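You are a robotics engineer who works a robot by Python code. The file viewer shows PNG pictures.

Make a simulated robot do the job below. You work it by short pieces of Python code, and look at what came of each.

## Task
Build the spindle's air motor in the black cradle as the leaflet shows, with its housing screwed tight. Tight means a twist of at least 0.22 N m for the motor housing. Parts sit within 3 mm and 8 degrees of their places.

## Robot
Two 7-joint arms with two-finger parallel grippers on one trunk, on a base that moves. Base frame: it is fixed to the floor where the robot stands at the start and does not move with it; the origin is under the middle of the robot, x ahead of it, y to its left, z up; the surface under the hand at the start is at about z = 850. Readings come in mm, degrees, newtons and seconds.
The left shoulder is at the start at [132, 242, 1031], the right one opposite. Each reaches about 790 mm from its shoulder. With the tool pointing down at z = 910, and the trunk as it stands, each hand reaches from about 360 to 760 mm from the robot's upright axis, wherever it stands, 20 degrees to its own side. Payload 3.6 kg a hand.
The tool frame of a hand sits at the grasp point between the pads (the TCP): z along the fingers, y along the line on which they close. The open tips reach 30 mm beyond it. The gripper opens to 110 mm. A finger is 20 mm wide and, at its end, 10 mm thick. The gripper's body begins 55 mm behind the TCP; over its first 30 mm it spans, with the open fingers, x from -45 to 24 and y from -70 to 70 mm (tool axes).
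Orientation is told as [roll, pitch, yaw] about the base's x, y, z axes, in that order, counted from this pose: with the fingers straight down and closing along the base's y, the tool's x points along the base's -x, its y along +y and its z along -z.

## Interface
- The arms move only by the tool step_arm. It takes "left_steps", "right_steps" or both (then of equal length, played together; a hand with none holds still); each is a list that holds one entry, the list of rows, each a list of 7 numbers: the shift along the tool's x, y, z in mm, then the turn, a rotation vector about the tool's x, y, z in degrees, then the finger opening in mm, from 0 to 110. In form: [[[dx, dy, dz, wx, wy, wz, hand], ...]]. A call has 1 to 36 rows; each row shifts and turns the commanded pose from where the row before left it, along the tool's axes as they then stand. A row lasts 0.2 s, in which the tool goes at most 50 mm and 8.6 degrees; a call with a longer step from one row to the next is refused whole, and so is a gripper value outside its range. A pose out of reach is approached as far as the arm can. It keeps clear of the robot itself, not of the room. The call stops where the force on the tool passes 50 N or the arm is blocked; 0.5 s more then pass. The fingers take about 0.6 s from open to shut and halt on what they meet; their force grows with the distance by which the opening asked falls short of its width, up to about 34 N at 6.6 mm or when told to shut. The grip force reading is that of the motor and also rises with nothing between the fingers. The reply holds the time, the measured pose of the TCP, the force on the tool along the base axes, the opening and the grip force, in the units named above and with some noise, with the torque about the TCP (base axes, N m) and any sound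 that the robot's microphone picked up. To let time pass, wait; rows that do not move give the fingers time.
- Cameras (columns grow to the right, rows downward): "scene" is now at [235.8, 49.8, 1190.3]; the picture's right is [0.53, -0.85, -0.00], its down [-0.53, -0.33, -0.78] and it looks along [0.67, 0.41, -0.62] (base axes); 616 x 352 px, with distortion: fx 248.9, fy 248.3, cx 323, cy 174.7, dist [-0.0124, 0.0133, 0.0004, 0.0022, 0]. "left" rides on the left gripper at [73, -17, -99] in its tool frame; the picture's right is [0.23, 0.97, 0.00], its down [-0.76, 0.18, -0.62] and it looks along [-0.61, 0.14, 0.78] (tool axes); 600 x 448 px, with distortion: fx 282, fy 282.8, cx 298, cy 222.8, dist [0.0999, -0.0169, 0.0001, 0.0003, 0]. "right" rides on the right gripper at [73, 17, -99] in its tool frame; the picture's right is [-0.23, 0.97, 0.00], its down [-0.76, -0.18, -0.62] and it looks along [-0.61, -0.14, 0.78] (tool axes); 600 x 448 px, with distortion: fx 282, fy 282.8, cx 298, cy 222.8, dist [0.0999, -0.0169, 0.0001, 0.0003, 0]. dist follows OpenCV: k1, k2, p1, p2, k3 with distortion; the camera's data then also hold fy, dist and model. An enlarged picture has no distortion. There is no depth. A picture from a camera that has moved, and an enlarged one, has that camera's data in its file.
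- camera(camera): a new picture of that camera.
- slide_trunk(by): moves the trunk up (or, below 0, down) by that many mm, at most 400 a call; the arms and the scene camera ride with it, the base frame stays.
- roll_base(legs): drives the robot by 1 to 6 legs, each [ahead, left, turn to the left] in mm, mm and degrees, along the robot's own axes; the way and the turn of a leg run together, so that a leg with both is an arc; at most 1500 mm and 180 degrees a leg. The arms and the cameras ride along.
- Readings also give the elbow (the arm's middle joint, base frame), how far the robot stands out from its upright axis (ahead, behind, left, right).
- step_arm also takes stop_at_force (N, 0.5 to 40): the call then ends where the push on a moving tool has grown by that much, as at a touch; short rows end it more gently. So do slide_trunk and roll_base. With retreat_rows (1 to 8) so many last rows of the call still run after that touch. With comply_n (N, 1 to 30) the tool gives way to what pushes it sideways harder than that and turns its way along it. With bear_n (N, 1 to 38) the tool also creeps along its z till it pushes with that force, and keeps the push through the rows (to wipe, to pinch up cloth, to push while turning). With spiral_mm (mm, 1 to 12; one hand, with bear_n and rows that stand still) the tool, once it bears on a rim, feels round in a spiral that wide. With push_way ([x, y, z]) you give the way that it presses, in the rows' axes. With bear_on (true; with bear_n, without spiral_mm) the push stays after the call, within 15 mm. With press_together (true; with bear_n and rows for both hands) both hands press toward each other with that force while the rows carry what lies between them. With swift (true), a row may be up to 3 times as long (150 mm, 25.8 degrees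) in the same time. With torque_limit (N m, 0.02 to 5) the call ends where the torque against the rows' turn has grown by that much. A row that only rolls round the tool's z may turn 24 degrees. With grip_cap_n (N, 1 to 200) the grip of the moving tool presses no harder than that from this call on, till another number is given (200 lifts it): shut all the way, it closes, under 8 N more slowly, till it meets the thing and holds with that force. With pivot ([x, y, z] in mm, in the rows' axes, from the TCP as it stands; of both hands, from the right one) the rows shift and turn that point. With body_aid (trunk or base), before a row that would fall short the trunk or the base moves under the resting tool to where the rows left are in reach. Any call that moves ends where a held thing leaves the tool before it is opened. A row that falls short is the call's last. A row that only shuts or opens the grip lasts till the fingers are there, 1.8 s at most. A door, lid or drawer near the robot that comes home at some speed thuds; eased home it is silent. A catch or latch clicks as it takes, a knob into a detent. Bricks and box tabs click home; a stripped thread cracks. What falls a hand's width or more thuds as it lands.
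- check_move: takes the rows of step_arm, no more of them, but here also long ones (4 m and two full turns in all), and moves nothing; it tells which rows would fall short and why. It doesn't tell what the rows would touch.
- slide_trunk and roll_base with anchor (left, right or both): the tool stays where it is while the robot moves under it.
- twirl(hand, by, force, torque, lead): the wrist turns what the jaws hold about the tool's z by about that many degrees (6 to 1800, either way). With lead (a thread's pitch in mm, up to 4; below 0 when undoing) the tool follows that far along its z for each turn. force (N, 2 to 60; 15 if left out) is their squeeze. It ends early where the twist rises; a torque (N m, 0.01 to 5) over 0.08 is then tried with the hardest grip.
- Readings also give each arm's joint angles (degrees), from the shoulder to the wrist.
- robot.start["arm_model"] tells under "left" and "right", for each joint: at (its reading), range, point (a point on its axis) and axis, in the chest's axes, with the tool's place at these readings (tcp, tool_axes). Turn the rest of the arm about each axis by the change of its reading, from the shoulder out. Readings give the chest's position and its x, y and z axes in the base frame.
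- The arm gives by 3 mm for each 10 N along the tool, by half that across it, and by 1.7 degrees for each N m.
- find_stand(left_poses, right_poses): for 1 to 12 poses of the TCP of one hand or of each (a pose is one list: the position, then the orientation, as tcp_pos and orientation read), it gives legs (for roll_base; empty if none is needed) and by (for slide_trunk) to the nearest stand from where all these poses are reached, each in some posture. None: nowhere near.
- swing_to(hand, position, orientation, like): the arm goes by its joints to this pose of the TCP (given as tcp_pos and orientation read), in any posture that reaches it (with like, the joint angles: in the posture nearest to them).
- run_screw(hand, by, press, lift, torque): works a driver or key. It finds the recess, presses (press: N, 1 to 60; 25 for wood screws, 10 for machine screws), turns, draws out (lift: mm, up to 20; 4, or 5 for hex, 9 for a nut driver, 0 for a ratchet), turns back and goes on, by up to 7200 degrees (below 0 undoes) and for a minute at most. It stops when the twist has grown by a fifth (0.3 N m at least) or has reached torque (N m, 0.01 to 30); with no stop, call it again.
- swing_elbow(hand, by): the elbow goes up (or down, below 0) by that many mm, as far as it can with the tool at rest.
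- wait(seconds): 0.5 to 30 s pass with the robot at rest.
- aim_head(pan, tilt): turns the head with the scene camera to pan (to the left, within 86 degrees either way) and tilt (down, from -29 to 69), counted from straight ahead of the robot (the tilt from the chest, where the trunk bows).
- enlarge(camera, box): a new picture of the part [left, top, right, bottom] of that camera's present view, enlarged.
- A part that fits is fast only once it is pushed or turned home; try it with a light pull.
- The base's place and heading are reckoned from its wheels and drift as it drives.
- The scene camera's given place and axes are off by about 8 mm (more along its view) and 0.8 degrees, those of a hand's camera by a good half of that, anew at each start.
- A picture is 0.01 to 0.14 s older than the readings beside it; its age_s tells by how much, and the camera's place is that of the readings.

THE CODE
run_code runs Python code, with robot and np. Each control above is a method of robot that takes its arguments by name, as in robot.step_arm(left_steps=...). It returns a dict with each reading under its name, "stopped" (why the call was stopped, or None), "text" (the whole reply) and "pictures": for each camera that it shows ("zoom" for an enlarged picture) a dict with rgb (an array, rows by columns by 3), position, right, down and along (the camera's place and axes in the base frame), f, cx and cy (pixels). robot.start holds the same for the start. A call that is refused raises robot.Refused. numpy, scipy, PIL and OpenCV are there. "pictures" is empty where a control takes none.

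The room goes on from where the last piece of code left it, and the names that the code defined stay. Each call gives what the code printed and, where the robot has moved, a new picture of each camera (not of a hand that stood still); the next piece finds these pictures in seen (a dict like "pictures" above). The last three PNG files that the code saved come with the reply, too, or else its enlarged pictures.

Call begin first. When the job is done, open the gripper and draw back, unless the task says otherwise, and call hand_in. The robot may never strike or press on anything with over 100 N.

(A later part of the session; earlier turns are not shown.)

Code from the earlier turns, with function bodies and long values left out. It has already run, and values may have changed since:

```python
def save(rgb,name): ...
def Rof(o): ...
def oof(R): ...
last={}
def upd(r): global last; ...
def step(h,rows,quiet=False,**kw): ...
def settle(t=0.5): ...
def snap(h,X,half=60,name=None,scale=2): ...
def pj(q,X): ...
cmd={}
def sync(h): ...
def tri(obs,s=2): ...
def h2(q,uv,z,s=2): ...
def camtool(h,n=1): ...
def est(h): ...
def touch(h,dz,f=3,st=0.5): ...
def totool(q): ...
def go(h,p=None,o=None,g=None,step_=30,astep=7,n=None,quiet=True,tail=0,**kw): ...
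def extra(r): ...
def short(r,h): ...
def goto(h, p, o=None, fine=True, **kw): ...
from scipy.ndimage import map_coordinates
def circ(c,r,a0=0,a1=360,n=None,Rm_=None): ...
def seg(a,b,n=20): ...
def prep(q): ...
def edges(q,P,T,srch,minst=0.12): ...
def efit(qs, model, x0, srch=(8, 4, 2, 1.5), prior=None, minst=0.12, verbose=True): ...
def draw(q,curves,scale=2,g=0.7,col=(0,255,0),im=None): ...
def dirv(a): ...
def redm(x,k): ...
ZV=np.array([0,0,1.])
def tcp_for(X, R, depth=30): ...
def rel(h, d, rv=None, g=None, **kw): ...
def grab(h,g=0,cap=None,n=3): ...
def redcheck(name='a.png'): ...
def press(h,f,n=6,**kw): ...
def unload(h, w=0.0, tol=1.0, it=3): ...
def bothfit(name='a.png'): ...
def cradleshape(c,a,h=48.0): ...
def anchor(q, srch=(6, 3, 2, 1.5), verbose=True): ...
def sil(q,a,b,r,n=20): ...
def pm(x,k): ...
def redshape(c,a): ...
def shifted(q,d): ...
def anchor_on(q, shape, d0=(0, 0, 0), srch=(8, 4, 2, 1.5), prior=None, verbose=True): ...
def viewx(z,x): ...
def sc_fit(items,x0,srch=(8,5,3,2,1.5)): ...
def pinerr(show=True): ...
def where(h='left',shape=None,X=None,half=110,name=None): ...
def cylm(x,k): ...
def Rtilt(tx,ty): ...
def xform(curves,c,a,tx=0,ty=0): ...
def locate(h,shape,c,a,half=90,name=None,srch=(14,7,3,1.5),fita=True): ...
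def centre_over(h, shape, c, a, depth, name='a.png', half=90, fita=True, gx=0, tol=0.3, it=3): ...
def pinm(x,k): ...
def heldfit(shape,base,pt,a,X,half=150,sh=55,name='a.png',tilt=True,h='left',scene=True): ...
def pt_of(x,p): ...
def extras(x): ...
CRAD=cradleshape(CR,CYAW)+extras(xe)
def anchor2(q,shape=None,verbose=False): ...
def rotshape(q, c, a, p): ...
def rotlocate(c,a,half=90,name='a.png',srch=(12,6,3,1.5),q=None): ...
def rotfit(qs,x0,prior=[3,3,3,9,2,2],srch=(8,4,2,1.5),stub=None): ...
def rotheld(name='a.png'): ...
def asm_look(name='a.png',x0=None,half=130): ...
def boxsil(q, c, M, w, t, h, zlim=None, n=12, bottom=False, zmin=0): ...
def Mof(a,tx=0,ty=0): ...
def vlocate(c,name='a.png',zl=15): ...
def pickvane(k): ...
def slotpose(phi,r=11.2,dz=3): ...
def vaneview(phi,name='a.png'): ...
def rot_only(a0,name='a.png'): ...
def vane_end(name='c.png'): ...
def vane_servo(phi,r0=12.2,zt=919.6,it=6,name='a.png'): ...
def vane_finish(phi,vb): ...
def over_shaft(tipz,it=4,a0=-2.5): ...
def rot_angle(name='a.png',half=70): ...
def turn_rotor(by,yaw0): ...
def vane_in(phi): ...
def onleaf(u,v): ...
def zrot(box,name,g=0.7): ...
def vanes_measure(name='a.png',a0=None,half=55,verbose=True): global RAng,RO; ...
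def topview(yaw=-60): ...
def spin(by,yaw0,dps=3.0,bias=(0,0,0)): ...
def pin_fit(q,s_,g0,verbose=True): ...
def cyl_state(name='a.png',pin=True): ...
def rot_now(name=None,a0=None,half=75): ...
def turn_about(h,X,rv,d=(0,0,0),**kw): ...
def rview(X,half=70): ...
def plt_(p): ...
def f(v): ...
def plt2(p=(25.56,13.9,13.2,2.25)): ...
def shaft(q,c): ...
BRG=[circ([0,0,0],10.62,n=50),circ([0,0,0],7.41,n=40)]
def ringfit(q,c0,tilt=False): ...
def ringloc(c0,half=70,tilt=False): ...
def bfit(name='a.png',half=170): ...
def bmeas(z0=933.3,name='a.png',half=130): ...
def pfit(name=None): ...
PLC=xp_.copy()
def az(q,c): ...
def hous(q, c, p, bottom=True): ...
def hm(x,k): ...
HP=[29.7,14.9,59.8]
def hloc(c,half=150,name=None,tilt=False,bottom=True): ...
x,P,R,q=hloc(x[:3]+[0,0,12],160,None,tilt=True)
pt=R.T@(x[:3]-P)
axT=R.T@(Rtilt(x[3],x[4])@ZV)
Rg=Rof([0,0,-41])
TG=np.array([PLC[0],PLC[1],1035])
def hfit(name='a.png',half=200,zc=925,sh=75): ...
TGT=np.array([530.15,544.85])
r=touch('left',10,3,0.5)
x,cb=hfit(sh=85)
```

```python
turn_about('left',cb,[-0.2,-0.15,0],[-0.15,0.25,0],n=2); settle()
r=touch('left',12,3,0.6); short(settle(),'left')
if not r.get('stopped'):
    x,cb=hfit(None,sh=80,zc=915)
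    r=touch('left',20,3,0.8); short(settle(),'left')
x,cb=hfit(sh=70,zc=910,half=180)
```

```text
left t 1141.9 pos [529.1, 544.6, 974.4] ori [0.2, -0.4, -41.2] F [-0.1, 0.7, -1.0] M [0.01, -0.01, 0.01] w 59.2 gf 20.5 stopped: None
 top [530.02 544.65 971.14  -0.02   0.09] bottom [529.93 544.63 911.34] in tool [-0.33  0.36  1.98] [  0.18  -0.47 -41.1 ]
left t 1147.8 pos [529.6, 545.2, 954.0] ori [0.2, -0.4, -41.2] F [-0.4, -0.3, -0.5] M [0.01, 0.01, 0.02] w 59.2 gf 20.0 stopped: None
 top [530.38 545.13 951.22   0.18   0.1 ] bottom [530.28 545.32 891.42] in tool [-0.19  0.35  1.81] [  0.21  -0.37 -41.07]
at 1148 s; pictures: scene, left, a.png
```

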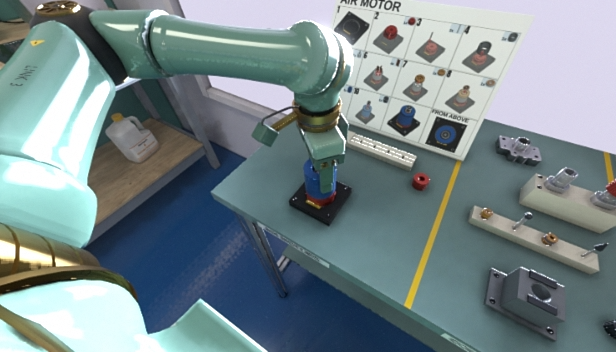

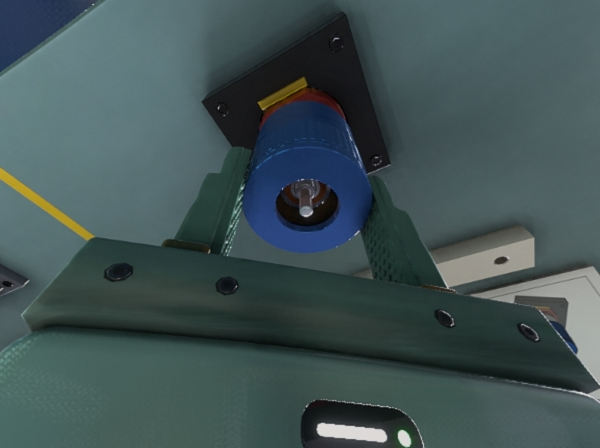

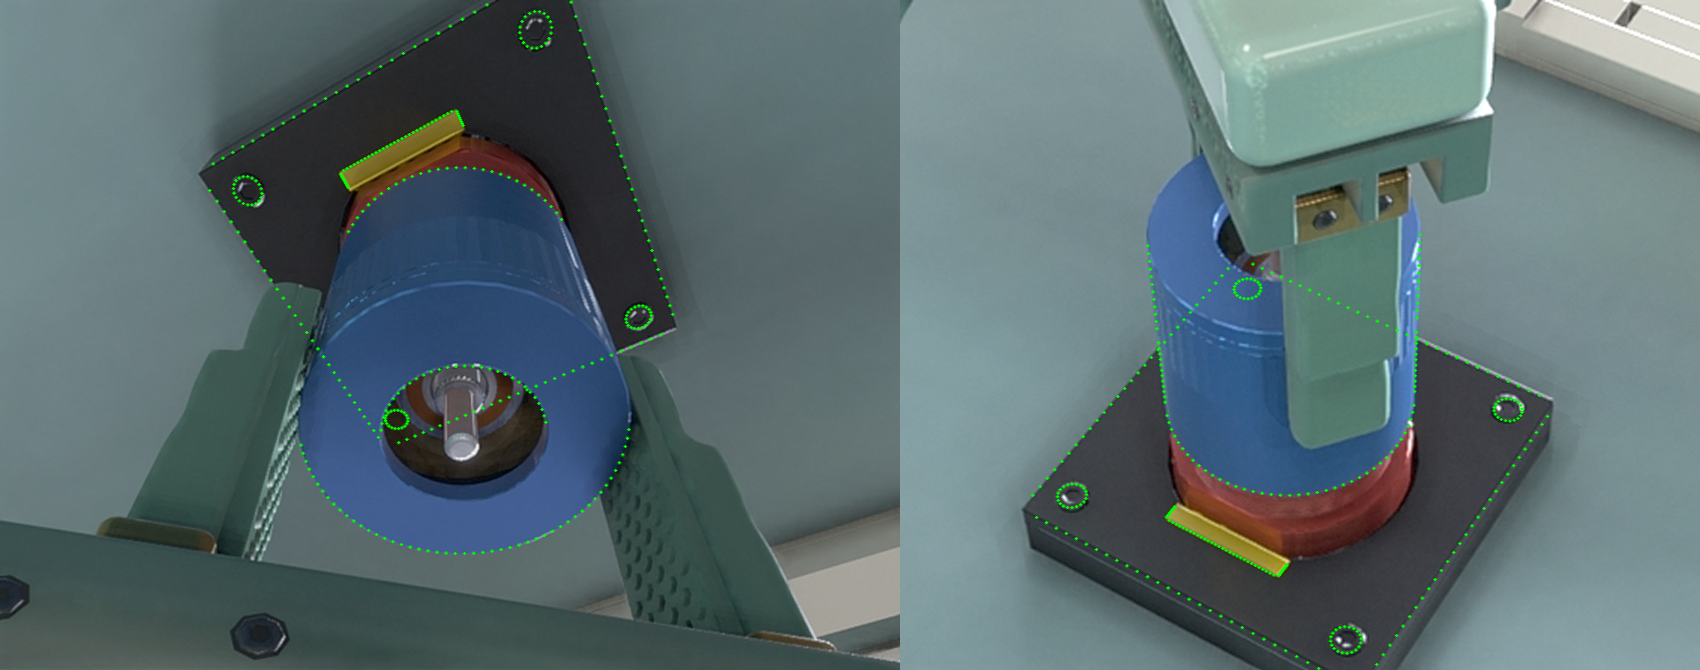

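```python
r=touch('left',14,4,0.4); short(settle(),'left')
x,cb=hfit(sh=65,zc=908,half=180)
print({k:v for k,v in last.items() if 'allow' in k}, last['left_joint angles'])
```

```text
left t 1154.3 pos [530.2, 544.3, 942.7] ori [0.0, -0.4, -41.1] F [0.8, 1.3, -1.6] M [-0.07, 0.04, -0.02] w 59.2 gf 20.1 stopped: stopped in row 30 (left hand): the force on the tool changed by as muc
left t 1154.8 pos [530.2, 544.3, 942.7] ori [0.0, -0.4, -41.1] F [-0.3, 1.3, -2.4] M [-0.06, 0.07, -0.02] w 59.2 gf 20.7 stopped: None
 top [530.22 544.96 939.8   -0.05   0.25] bottom [529.97 544.91 880.  ] in tool [-0.08  0.32  1.77] [  0.03  -0.35 -41.13]
{"right joints allow a turn about the tool's z of": [300.0, -50.0], "left joints allow a turn about the tool's z of": [270.0, -130.0]} [107.5, 52.2, -96.5, 122.7, 124.6, -104.2, 62.3]
at 1155 s; pictures: scene, left, a.png
```

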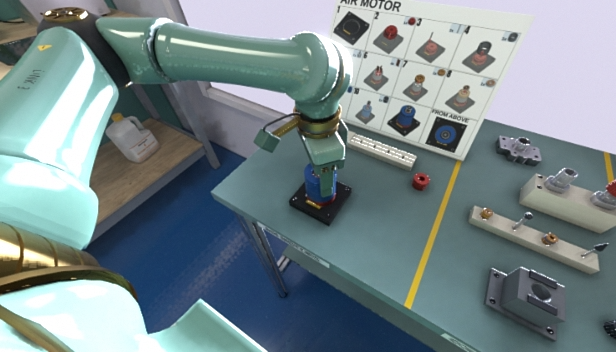

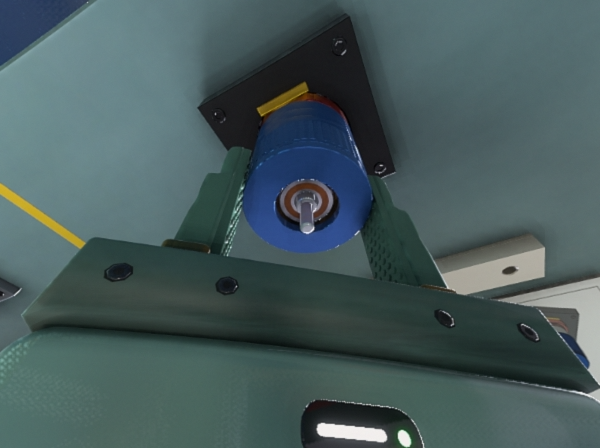

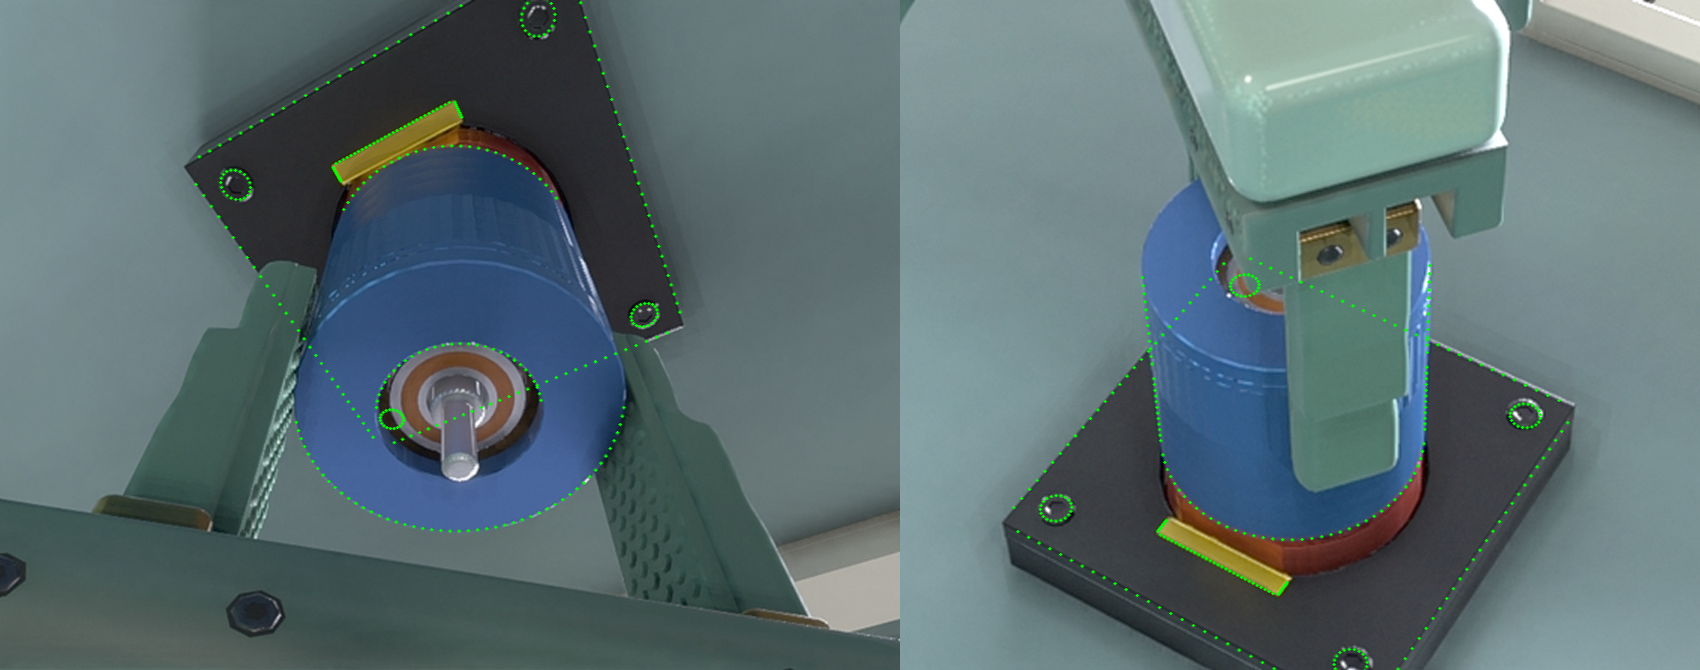

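```python
H0=x.copy()
r=step('left',[[0,0,0,0,0,0,0]]*2+[[0,0,0,0,0,9,0]]*20,bear_n=4,torque_limit=0.15)
print(r['text'])
r=settle(); print(r['left_mean force']); sync('left')
```

```text
left t 1159.7 pos [530.0, 544.3, 942.3] ori [-0.2, 0.5, 139.0] F [0.8, 0.4, 2.5] M [-0.06, 0.18, 0.03] w 59.2 gf 20.2 stopped: None
time_s: 1159.7
left_tcp_pos: [530.8, 543.9, 941.1]
left_orientation: [-0.2, 0.5, 139.0]
left_wrist_force: [0.8, 0.4, 2.5]
left_moment: [-0.06, 0.18, 0.03]
left_gripper_width: 59.2
left_grip_force: 20.2
left_joint angles: [84.0, 50.3, -68.8, 122.9, 129.7, -127.7, -105.2]
left_elbow: [406.3, 801.5, 1070.8]
right_tcp_pos: [517.3, -89.5, 1049.6]
right_orientation: [0.1, 0.0, -70.0]
right_wrist_force: [-0.2, -0.9, 0.4]
right_moment: [0.03, -0.02, 0.0]
right_gripper_width: 65.4
right_grip_force: 0.0
right_joint angles: [141.3, 78.7, -114.0, 109.5, -123.1, 127.1, -125.3]
right_elbow: [258.9, -206.7, 1174.7]
left joints allow a turn about the tool's z of: [90.0, -310.0]
trunk travel left (down, up): [-246.0, 517.0]
robot x, y, heading: [97.7, 340.1, -0.6]
stands out: [523.0, 314.0, 535.0, 609.0]
chest position: [169.9, 339.1, 1133.6]
chest axes: [[0.9796, -0.0087, -0.2006], [0.0088, 1.0, -0.0001], [0.2005, -0.0017, 0.9797]]
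head pan, tilt: [29.9, 48.1]
[0.83, 2.41, 2.32]
at 1160 s; pictures: scene, left
```

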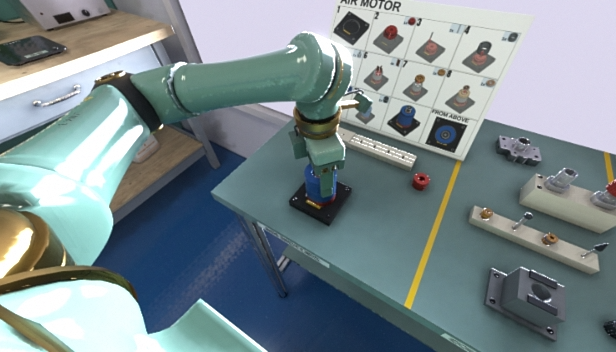

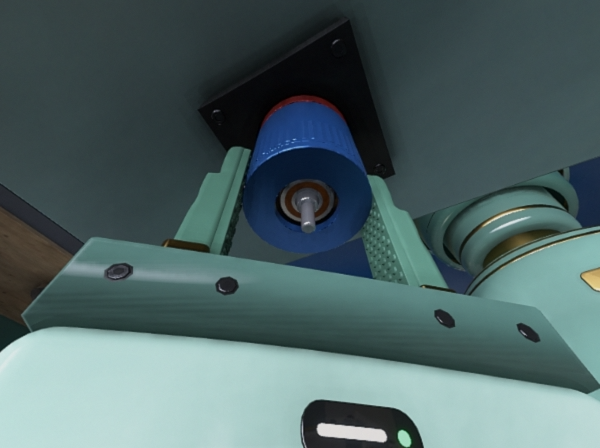

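```python
def hz(z0,name='a.png',half=45):
    s_=anchor2(snap('scene',[530,545,895],half)); c=np.array([530.1,544.9,z0]); a=az(s_,c)
    m=lambda x,k:[circ(x[:3]-ZV*(HP[2]-0.5),HP[0],a-80,a+80,n=60)]+sil(s_,x[:3]-ZV*35,x[:3]-ZV*57,HP[0],12)
    x=efit([s_],m,c,srch=(8,4,2,1.5),prior=[.15,.15,5],verbose=False)
    print(' housing top z',x.round(2))
    if name: save(draw(s_,[]),name)
    return x,s_
xh_,s_=hz(939)
```

```text
housing top z [530.11 544.51 939.78]
at 1160 s; pictures: a.png
```

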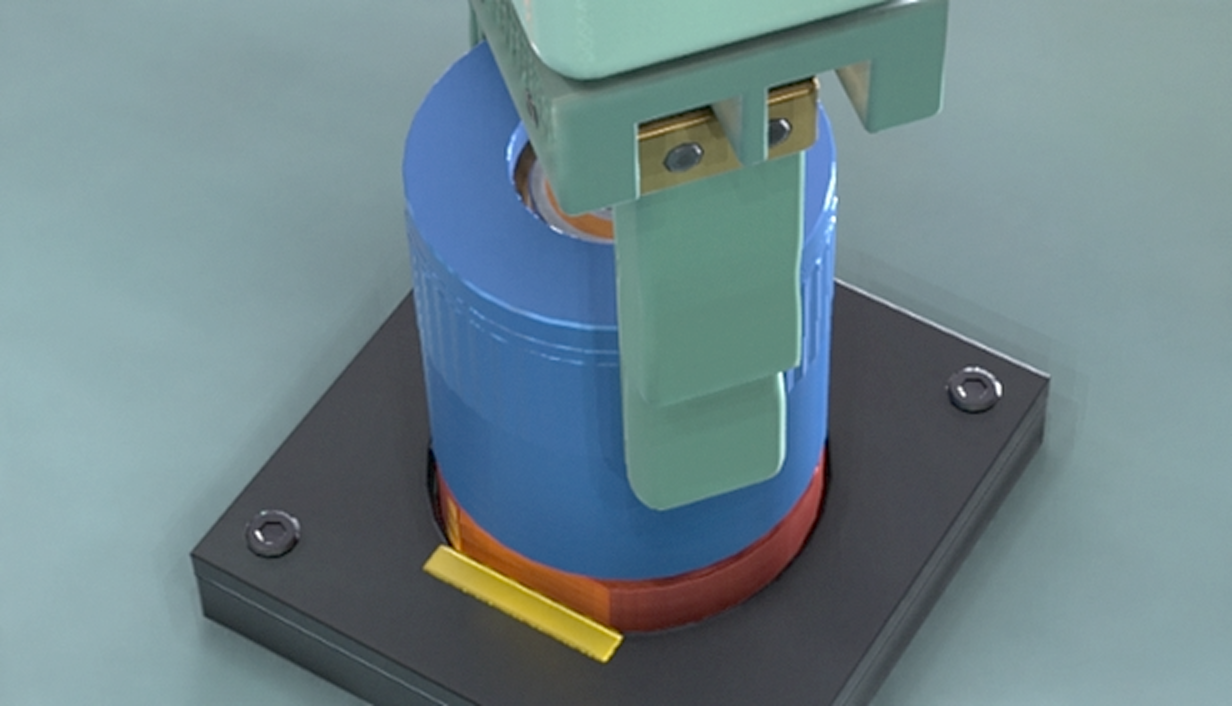

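```python
def gapview(name='a.png'):
    s_=anchor2(snap('scene',[530,545,885],40)); c=np.array([530.1,544.9,0]); a=az(s_,c)
    im=prep(s_); rgb=s_['rgb'].astype(np.float32); bl=(rgb[...,2]-rgb[...,0])/(rgb.sum(2)+10)
    zs=np.arange(870,886,0.05); out=[]
    for da in range(-20,61,10):
        Pn=c[None,:]+dirv(a+da)*29.7+zs[:,None]*ZV
        pr=map_coordinates(bl,pj(s_,Pn)[:,::-1].T,order=1)
        th=(pr[-40:].mean()+np.percentile(pr,15))/2; i=np.where(pr<th)[0].max(); out.append(zs[i])
    print(' housing bottom z',np.round(out,2),'median',np.median(out).round(2))
    if name: save(draw(s_,[]),name)
    return np.median(out)
zb=[gapview(None)]
def back_to(yaw,cap=8,ztop=None):
    go('left',g=64,n=1); go('left',g=72,n=1); settle()
    P,R=est('left'); cmd['left']=(P,R)
    y0=oof(R)[2]; y0=y0-360 if y0>90 else y0
    zt=zb[-1]+HP[2] if ztop is None else ztop
    for y in np.linspace(y0,yaw,4)[1:]:
        Rg=Rof([0,0,y]); go('left',np.array([530.1,544.9,zt])-Rg@[0,0.4,2],Rg,astep=8)
    goto('left',np.array([530.1,544.9,zt])-Rg@[0,0.4,2],Rg)
    c=np.array([530.1,544.9,zt])
    for i in range(3):
        x,P,R,q=hloc(c,160,None,bottom=False); e=x[:3]-(P+R@[0,0.4,2])
        if np.linalg.norm(e[:2])<0.45: break
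        if i<2: rel('left',e*[.75,.75,0],n=2); settle()
    grab('left',64,n=1); grab('left',0,cap=cap); short(settle(),'left')
back_to(40,cap=10)
zb.append(gapview())
```

```text
housing bottom z [880.3  880.1  880.   879.75 879.75 879.55 879.65 879.6  879.15] median 879.75
fit [530.23 545.13 939.64  -0.    -0.  ] n 80 / 80 med 0.2
 rel [-0.18 -0.4   1.02] [ 0.   -0.05 40.31]
fit [530.27 545.28 939.5    0.     0.  ] n 80 / 80 med 0.2
 rel [0.02 0.09 1.66] [ 0.   -0.05 40.3 ]
left t 1174.8 pos [530.6, 545.1, 942.5] ori [-0.2, 0.2, 40.3] F [0.4, 0.0, -0.2] M [0.01, 0.0, 0.01] w 64.3 gf 0.1 stopped: None
left t 1176.0 pos [529.7, 545.0, 942.2] ori [-0.2, 0.2, 40.3] F [-1.7, -0.3, 1.4] M [0.0, 0.03, 0.01] w 59.4 gf 9.9 stopped: None
left t 1176.5 pos [529.7, 545.0, 942.2] ori [-0.2, 0.2, 40.3] F [-1.5, 0.9, 1.5] M [0.02, 0.02, -0.02] w 59.4 gf 10.2 stopped: None
 housing bottom z [880.45 880.25 880.15 879.9  879.85 879.65 879.65 879.55 879.2 ] median 879.85
at 1177 s; pictures: scene, left, a.png
```

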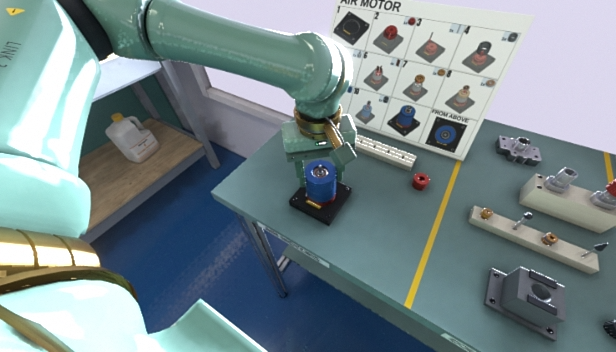

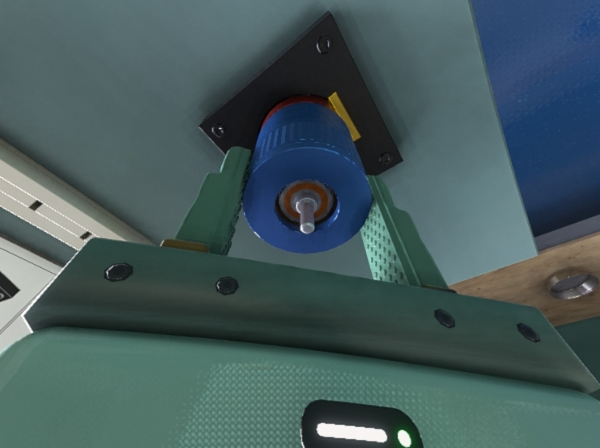

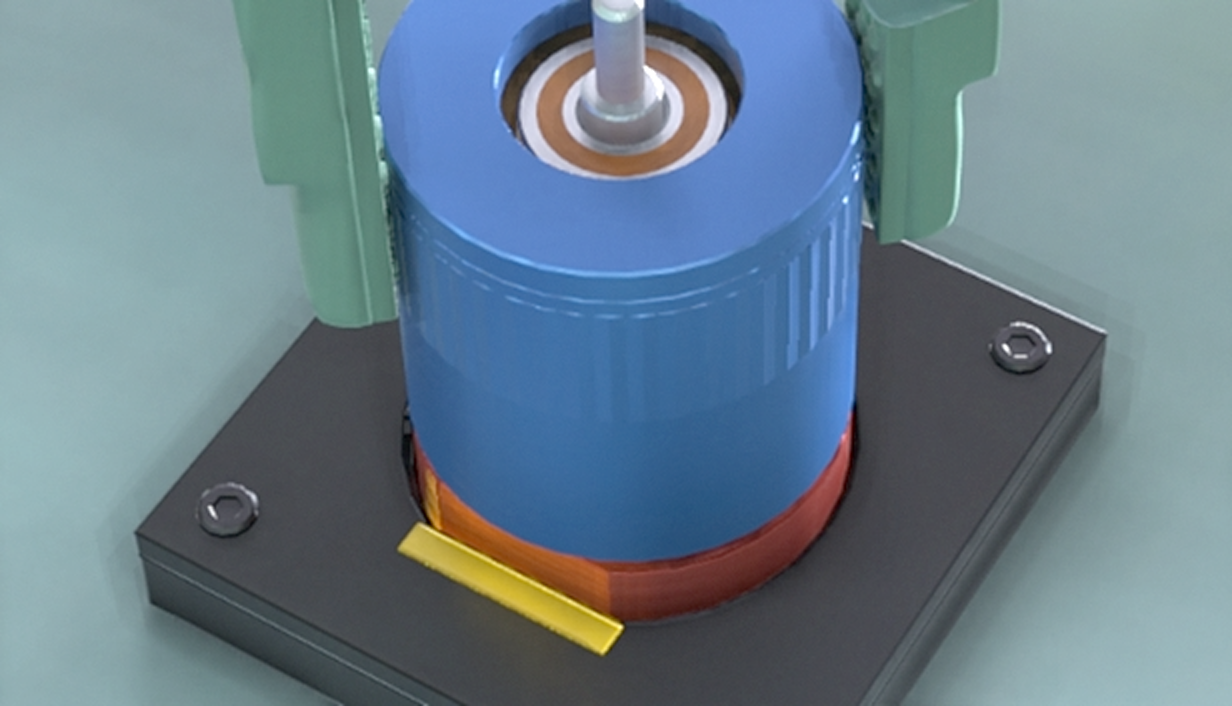

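```python
def stroke(deg,rate=5,bear=4,tl=0.12):
    n=int(round(deg/rate))
    r=step('left',[[0,0,0,0,0,0,0]]*2+[[0,0,0,0,0,rate,0]]*n,bear_n=bear,torque_limit=tl)
    r2=settle(); print('  F',r2['left_mean force'],'M',r2['left_moment']); sync('left'); return r
r=stroke(140); zb.append(gapview(None))
if not r.get('stopped'):
    r=stroke(140); zb.append(gapview())
```

```text
left t 1182.9 pos [530.0, 545.3, 941.6] ori [0.1, 0.0, -99.4] F [0.2, 1.7, 5.7] M [0.0, 0.04, 0.07] w 59.4 gf 10.4 stopped: None
  F [0.61, 2.04, 6.49] M [0.02, 0.03, 0.06]
 housing bottom z [879.9  879.7  879.65 879.3  879.35 879.1  879.25 879.05 878.75] median 879.3
left t 1189.8 pos [528.9, 543.9, 941.1] ori [-0.2, 0.2, 120.4] F [-1.6, 0.1, 3.6] M [-0.03, 0.06, 0.06] w 59.4 gf 10.2 stopped: None
  F [-1.31, 1.02, 3.33] M [-0.07, 0.03, 0.02]
 housing bottom z [879.4  879.25 879.15 878.85 878.9  878.55 878.65 878.4  878.1 ] median 878.85
at 1190 s; pictures: scene, left, a.png
```

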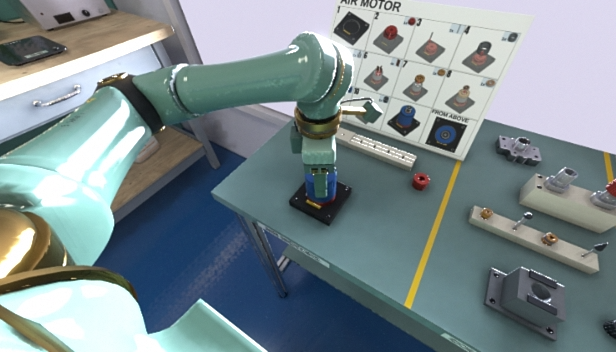

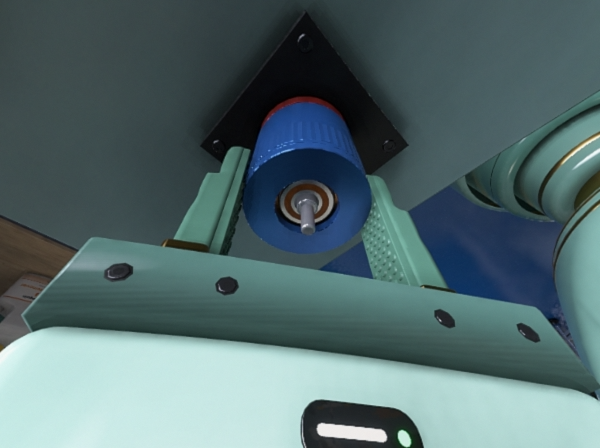

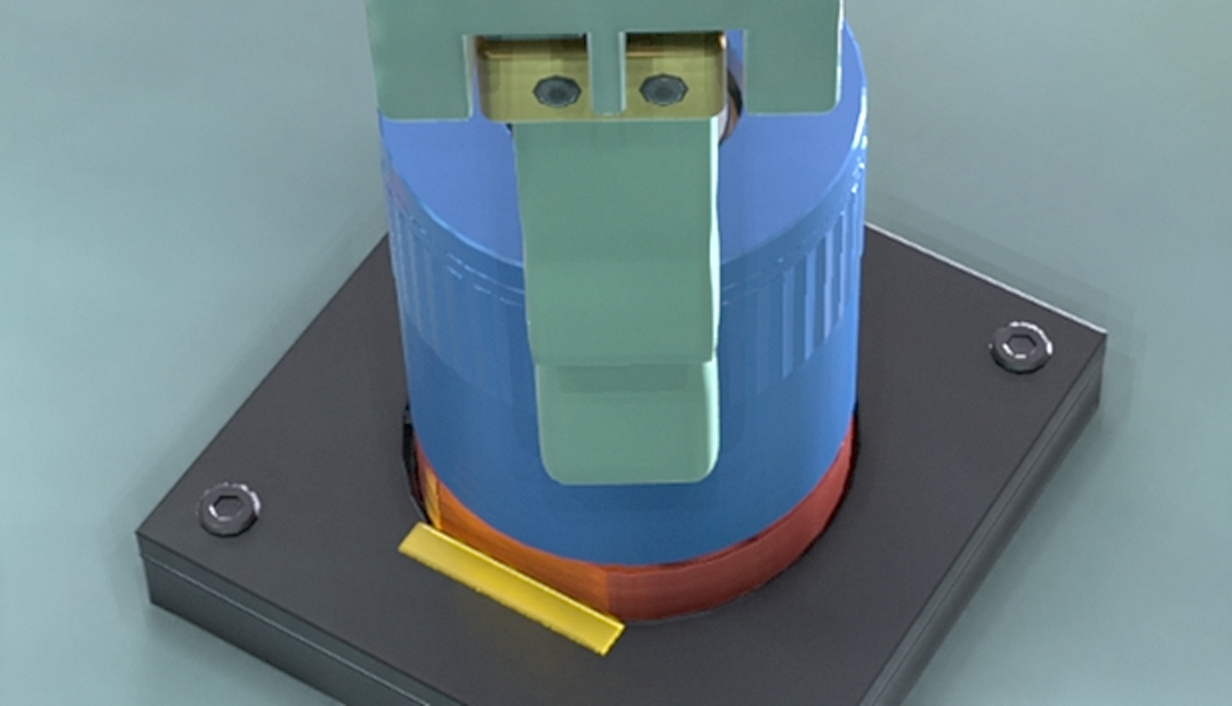

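```python
step('left',[[0,0,-0.5,0,0,0,0]]*2,quiet=True)
back_to(40,cap=10)
r=stroke(140); zb.append(gapview(None))
if not r.get('stopped'):
    r=stroke(140); zb.append(gapview())
```

```text
fit [531.42 544.88 940.16  -0.     0.  ] n 79 / 80 med 0.24
 rel [0.25 0.1  0.57] [-0.42 -0.2  39.85]
left t 1204.5 pos [531.7, 543.9, 941.4] ori [-0.2, -0.1, 39.9] F [-0.3, 0.6, 0.5] M [-0.01, 0.01, 0.0] w 63.7 gf 0.0 stopped: None
left t 1205.7 pos [531.0, 544.1, 941.1] ori [-0.1, -0.1, 39.9] F [-1.3, 0.4, -0.2] M [0.04, -0.01, -0.03] w 59.3 gf 10.2 stopped: None
left t 1206.2 pos [531.0, 544.2, 941.1] ori [-0.1, -0.1, 39.9] F [-2.0, 0.4, 0.2] M [0.0, 0.0, -0.02] w 59.3 gf 9.7 stopped: None
left t 1212.6 pos [530.1, 544.9, 939.6] ori [0.2, -0.2, -99.8] F [-1.7, 0.8, 2.5] M [-0.07, 0.08, 0.07] w 59.3 gf 9.4 stopped: None
  F [-1.59, 0.64, 2.66] M [-0.03, 0.06, 0.0]
 housing bottom z [879.45 879.25 879.2  878.95 878.95 878.7  878.8  878.6  878.35] median 878.95
left t 1219.6 pos [531.9, 544.7, 938.7] ori [0.0, 0.3, 119.8] F [-0.6, -0.8, 3.6] M [0.12, -0.04, 0.03] w 59.5 gf 9.7 stopped: None
  F [-1.89, 0.35, 3.36] M [-0.02, 0.02, 0.03]
 housing bottom z [879.15 879.05 879.1  878.75 878.8  878.55 878.6  878.5  878.2 ] median 878.75
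at 1220 s; pictures: scene, left, a.png
```

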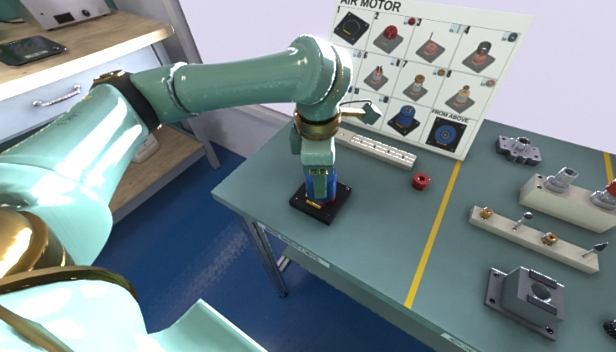

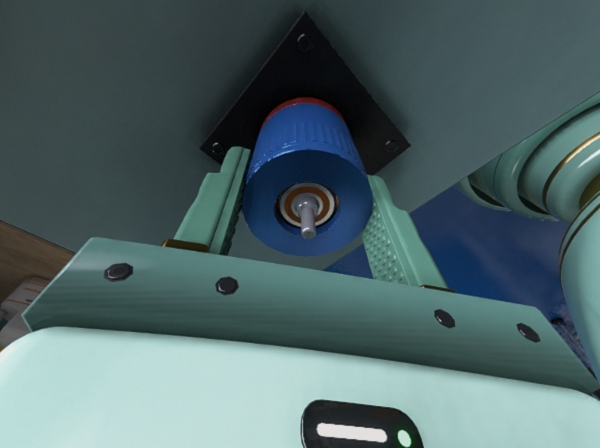

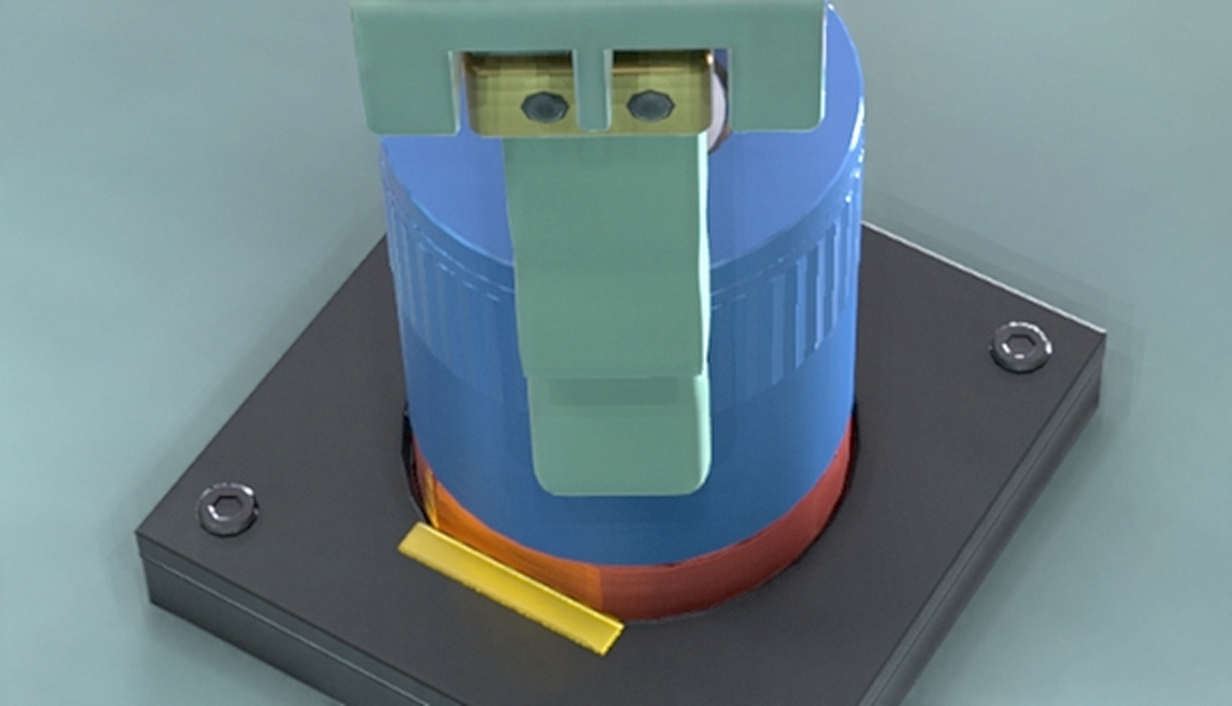

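```python
def top2(name='a.png',z0=938.5):
    q=anchor2(snap('left',[530,545,915],170)); s_=anchor2(snap('scene',[530,545,908],52)); qs=[q,s_]
    c=np.array([530.1,544.9,z0])
    def m(x,k):
        L=hous(qs[k],x[:3],HP)
        return L+(sil(s_,x[:3]-ZV*33,x[:3]-ZV*57,HP[0],12) if k else [])
    x=efit(qs,m,c,srch=(6,3,1.5),prior=[2,2,4],verbose=False)
    xb=efit(qs,lambda x,k:xform(BRG,x[:3],0),[x[0],x[1],933.3],srch=(5,3,1.5),prior=[1,1,3],verbose=False)
    print(' housing',x.round(2),'bearing',xb.round(2),'diff',(x-xb).round(2))
    if name: save(np.hstack([draw(q,m(x,0)+xform(BRG,xb,0),1.5),draw(s_,m(x,1)+xform(BRG,xb,0),1.9)[:670,200:1000]]),name)
    return x,xb
def back_open(yaw,zt):
    go('left',g=64,n=1); go('left',g=72,n=1); settle()
    P,R=est('left'); cmd['left']=(P,R)
    y0=oof(R)[2]; y0=y0-360 if y0>90 else y0
    for y in np.linspace(y0,yaw,4)[1:]:
        Rg=Rof([0,0,y]); go('left',np.array([530.1,544.9,zt])-Rg@[0,0.4,2],Rg,astep=8)
    goto('left',np.array([530.1,544.9,zt])-Rg@[0,0.4,2],Rg)
def regrip(c,cap):
    for i in range(3):
        x,P,R,q=hloc(c,160,None,bottom=False); e=x[:3]-(P+R@[0,0.4,2])
        if np.linalg.norm(e[:2])<0.45: break
        if i<2: rel('left',e*[.75,.75,0],n=2); settle()
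    grab('left',64,n=1); grab('left',0,cap=cap); short(settle(),'left')
step('left',[[0,0,-0.5,0,0,0,0]]*2,quiet=True)
back_open(40,938.5)
xh_,xb=top2()
```

```text
housing [530.54 544.78 938.12] bearing [531.   545.01 933.78] diff [-0.46 -0.23  4.34]
at 1233 s; pictures: scene, left, a.png
```

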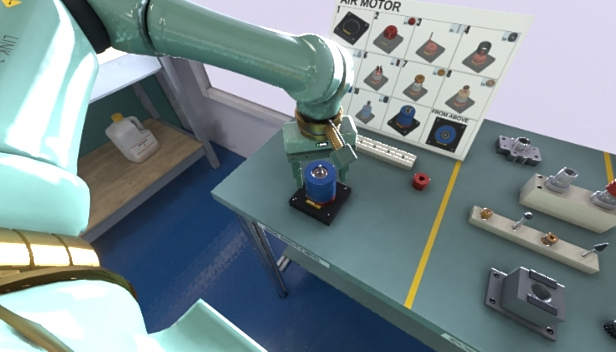

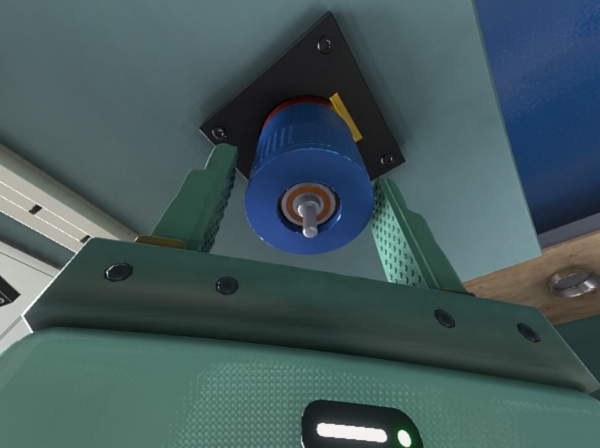

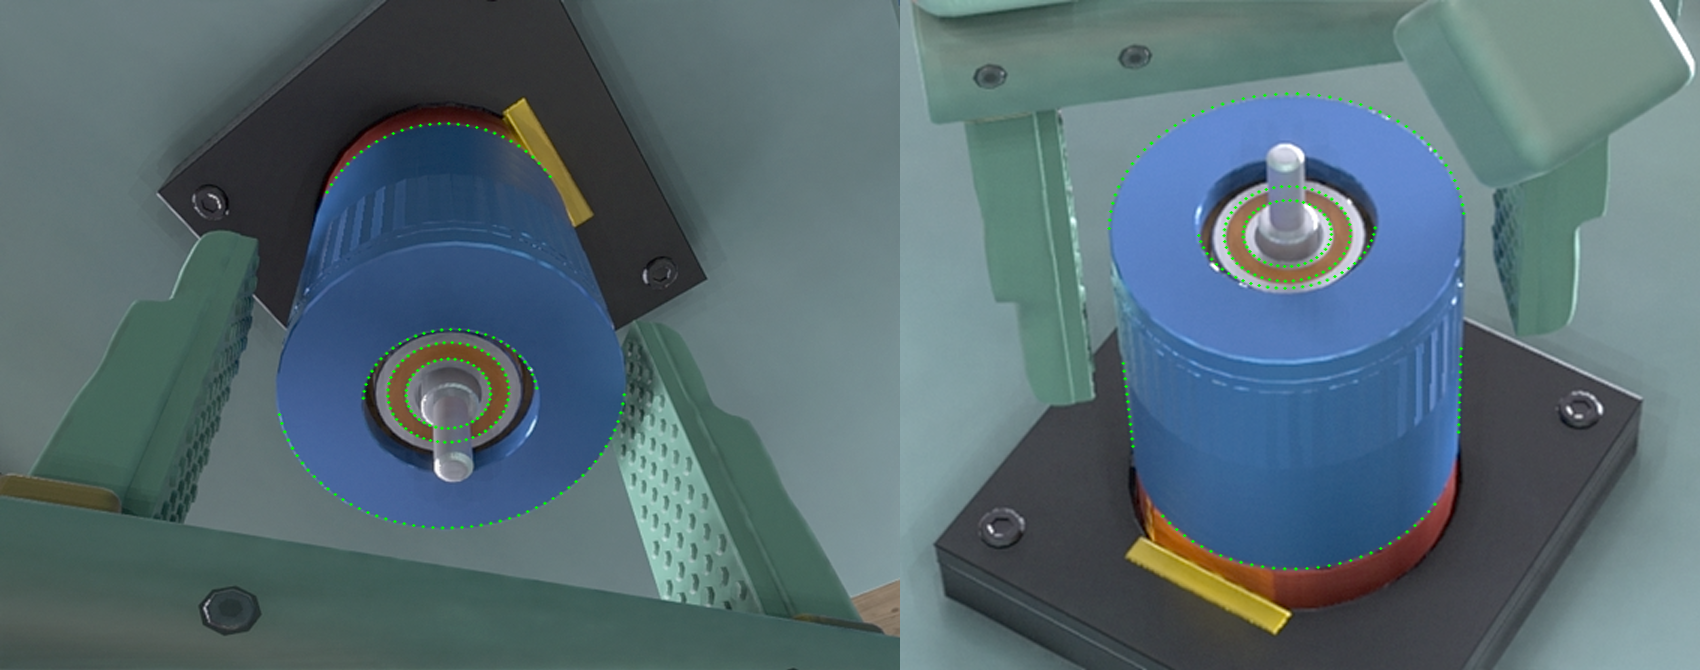

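```python
turned=740
for k in range(2):
    regrip(xh_,12)
    r=stroke(140,bear=3)
    if not r.get('stopped'): r=stroke(140,bear=3)
    if r.get('stopped'): print(r['text']); break
    turned+=280
    step('left',[[0,0,-0.5,0,0,0,0]]*2,quiet=True)
    back_open(40,xh_[2]-0.8); xh_,xb=top2(z0=xh_[2]-0.8)
```

```text
fit [532.69 546.33 936.95  -0.    -0.  ] n 79 / 80 med 0.3
 rel [-1.45  1.82  2.36] [ 0.07  0.16 39.94]
fit [530.51 546.3  937.15  -0.     0.  ] n 79 / 80 med 0.3
 rel [-1.05 -0.2   2.1 ] [ 0.07  0.13 39.87]
fit [530.45 546.93 937.06  -0.     0.  ] n 78 / 80 med 0.25
 rel [0.39 0.79 2.39] [ 0.15  0.16 39.77]
left t 1235.7 pos [531.5, 546.9, 939.5] ori [0.1, 0.2, 39.8] F [-0.3, -0.2, 0.5] M [-0.04, -0.02, 0.01] w 63.9 gf 0.0 stopped: None
left t 1236.9 pos [531.3, 546.9, 939.8] ori [-0.1, 0.3, 39.9] F [-1.2, 0.2, 2.0] M [0.04, 0.01, -0.01] w 58.3 gf 9.6 stopped: None
left t 1237.4 pos [531.3, 546.9, 939.8] ori [-0.1, 0.3, 39.9] F [-2.2, 0.7, 1.8] M [0.03, 0.05, 0.0] w 58.3 gf 9.6 stopped: None
left t 1243.9 pos [530.5, 544.5, 940.6] ori [0.0, -0.7, -99.9] F [-1.4, -4.3, 3.6] M [-0.03, 0.17, 0.05] w 58.2 gf 10.5 stopped: None
  F [-2.38, -4.35, 3.65] M [-0.02, 0.11, 0.03]
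left t 1250.9 pos [531.1, 546.4, 939.7] ori [0.5, 0.1, 120.0] F [-3.1, -1.2, 2.9] M [0.07, 0.02, 0.02] w 58.2 gf 10.2 stopped: None
  F [-3.6, -1.11, 3.9] M [0.03, -0.02, 0.02]
 housing [530.52 545.03 937.21] bearing [530.85 545.09 933.88] diff [-0.33 -0.06  3.33]
fit [531.25 546.48 937.02  -0.     0.  ] n 78 / 80 med 0.16
 rel [-1.8   0.28  1.55] [ 0.06 -0.19 39.74]
fit [530.39 544.6  937.52   0.     0.  ] n 79 / 80 med 0.24
 rel [ 0.7  -0.15  2.08] [-0.38  0.07 39.79]
fit [530.61 545.59 937.48   0.     0.  ] n 80 / 80 med 0.29
 rel [-0.68  0.28  2.3 ] [-0.48  0.06 39.8 ]
left t 1268.6 pos [530.1, 546.2, 939.4] ori [-0.5, 0.0, 39.7] F [0.2, 0.3, -0.2] M [0.01, 0.02, -0.03] w 66.2 gf 0.0 stopped: None
left t 1270.0 pos [531.4, 545.6, 939.7] ori [-0.3, 0.0, 39.9] F [1.2, 2.1, 0.2] M [0.01, -0.04, 0.01] w 59.5 gf 10.4 stopped: None
left t 1270.5 pos [531.4, 545.6, 939.7] ori [-0.3, 0.0, 39.9] F [1.2, 1.8, 0.8] M [0.0, 0.0, -0.01] w 59.5 gf 10.7 stopped: None
left t 1273.4 pos [530.3, 544.8, 938.1] ori [-0.1, 0.1, -3.0] F [-1.2, -1.1, 2.0] M [0.0, 0.01, -0.08] w 59.5 gf 10.7 stopped: stopped in row 12 (left hand): the torque grew by the amount asked; the commanded pose is now the measured one
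  F [-1.45, -0.52, 1.22] M [0.01, -0.01, -0.15]
time_s: 1273.4
left_tcp_pos: [531.1, 544.4, 936.9]
left_orientation: [-0.1, 0.1, -3.0]
left_wrist_force: [-1.2, -1.1, 2.0]
left_moment: [0.0, 0.01, -0.08]
left_gripper_width: 59.5
left_grip_force: 10.7
left_joint angles: [117.0, 50.6, -108.6, 122.1, 123.6, -94.9, 95.7]
left_elbow: [409.9, 801.8, 1181.2]
right_tcp_pos: [518.6, -89.5, 1050.2]
right_orientation: [0.1, 0.1, -70.0]
right_wrist_force: [-0.2, 0.1, 0.4]
right_moment: [0.05, -0.01, 0.0]
right_gripper_width: 65.4
right_grip_force: 0.0
right_joint angles: [141.3, 78.7, -114.0, 109.5, -123.1, 127.1, -125.3]
right_elbow: [258.9, -206.7, 1174.7]
left joints allow a turn about the tool's z of: [310.0, -90.0]
trunk travel left (down, up): [-246.0, 517.0]
robot x, y, heading: [97.6, 340.1, -0.6]
stands out: [486.0, 315.0, 534.0, 610.0]
chest position: [170.0, 337.8, 1132.9]
chest axes: [[0.9797, -0.0086, -0.2002], [0.0088, 1.0, 0.0002], [0.2002, -0.0019, 0.9798]]
head pan, tilt: [29.9, 48.1]
stopped in row 12 (left hand): the torque grew by the amount asked; the commanded pose is now the measured one
at 1274 s; pictures: scene, left, a.png
```

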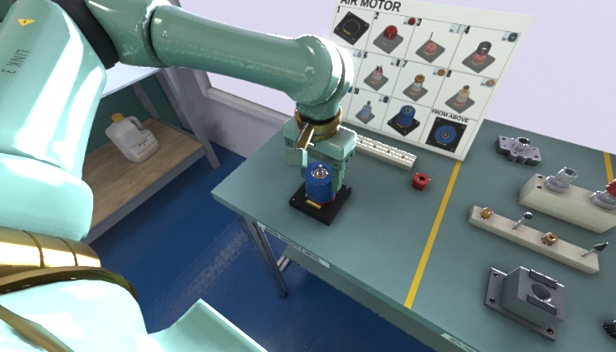

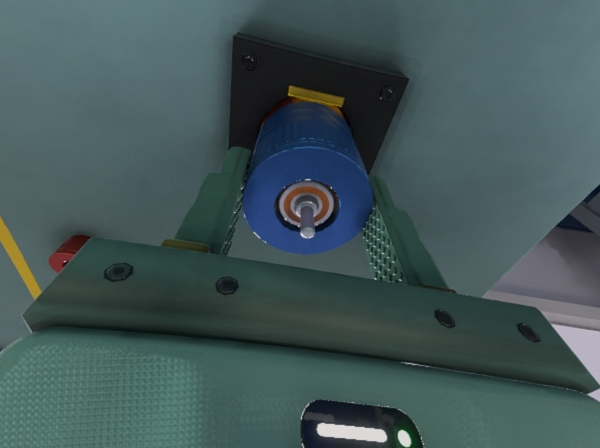

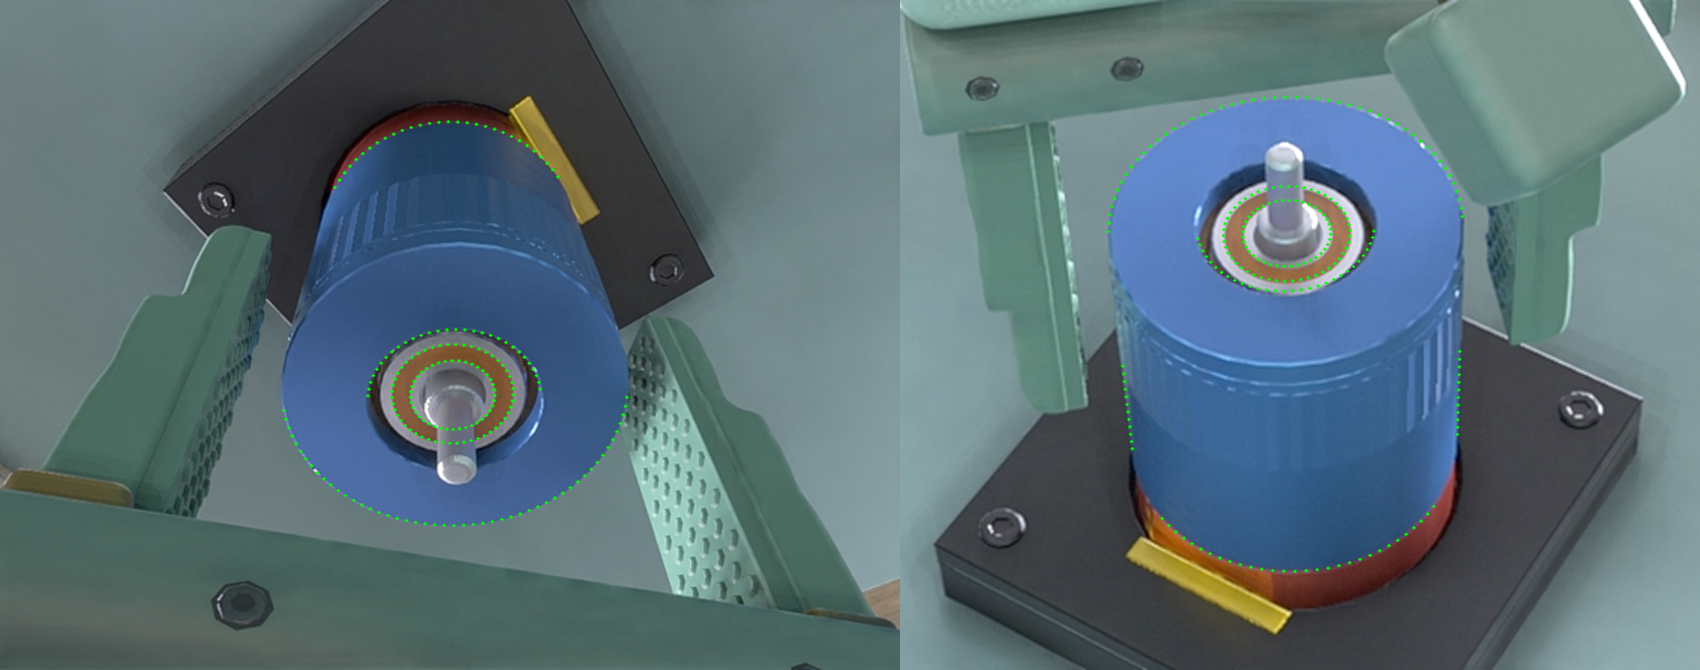

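```python
def mz(n=4):
    v=[];F=[]
    for i in range(n):
        r=upd(robot.wait(seconds=0.5)); extra(r); v.append(r['left_moment'][2]); F.append(r['left_mean force'])
    return float(np.mean(v)),np.mean(F,0).round(1)
print('now',mz())
grab('left',0,cap=22,n=3)
print('gripped',mz())
log=[]
for i in range(16):
    r=step('left',[[0,0,0,0,0,0.25,0]]*2,quiet=True)
    m_,F=mz(3); log.append((last['left_orientation'][2],m_)); print(i,last['left_orientation'],round(m_,3),F)
    if m_>0.29 or r.get('stopped'): break
```

```text
now (-0.08, array([-1.6, -0.4,  1.2]))
left t 1276.6 pos [530.3, 544.9, 938.1] ori [-0.1, 0.1, -2.3] F [-1.3, 0.0, 1.6] M [-0.02, 0.05, 0.02] w 59.2 gf 20.5 stopped: None
gripped (0.01, array([-1.4, -0.1,  1.3]))
0 [-0.1, 0.1, -2.9] 0.027 [-0.3 -1.9  1.4]
1 [-0.1, 0.2, -3.3] 0.073 [-1.5  0.2  1.5]
2 [-0.1, 0.2, -3.7] 0.027 [-1.7  0.   0.1]
3 [-0.1, 0.2, -4.2] 0.073 [-2.2  0.3  0.1]
4 [-0.1, 0.3, -4.6] 0.08 [-2.1  0.1  0.1]
5 [-0.1, 0.2, -5.3] 0.11 [-1.8  0.2  1. ]
6 [-0.1, 0.1, -5.5] 0.143 [-1.6  0.2  1.2]
7 [-0.1, 0.0, -6.0] 0.16 [1.4 2.1 1.6]
8 [0.0, 0.0, -6.7] 0.187 [1.6 2.2 1.8]
9 [-0.1, 0.0, -7.1] 0.203 [-1.2  0.4  1.3]
10 [-0.1, 0.2, -7.7] 0.183 [-1.9  0.2  1.1]
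11 [-0.1, 0.2, -7.8] 0.207 [-1.9  0.4  1.3]
12 [-0.2, 0.2, -8.4] 0.247 [1.2 1.7 1.5]
13 [0.0, 0.1, -9.2] 0.22 [-1.7  0.2 -0.2]
14 [0.0, 0.1, -9.8] 0.227 [-2.   0.8  0.9]
15 [0.0, 0.1, -9.8] 0.217 [-1.8  0.5  1.2]
at 1312 s; pictures: scene, left
```

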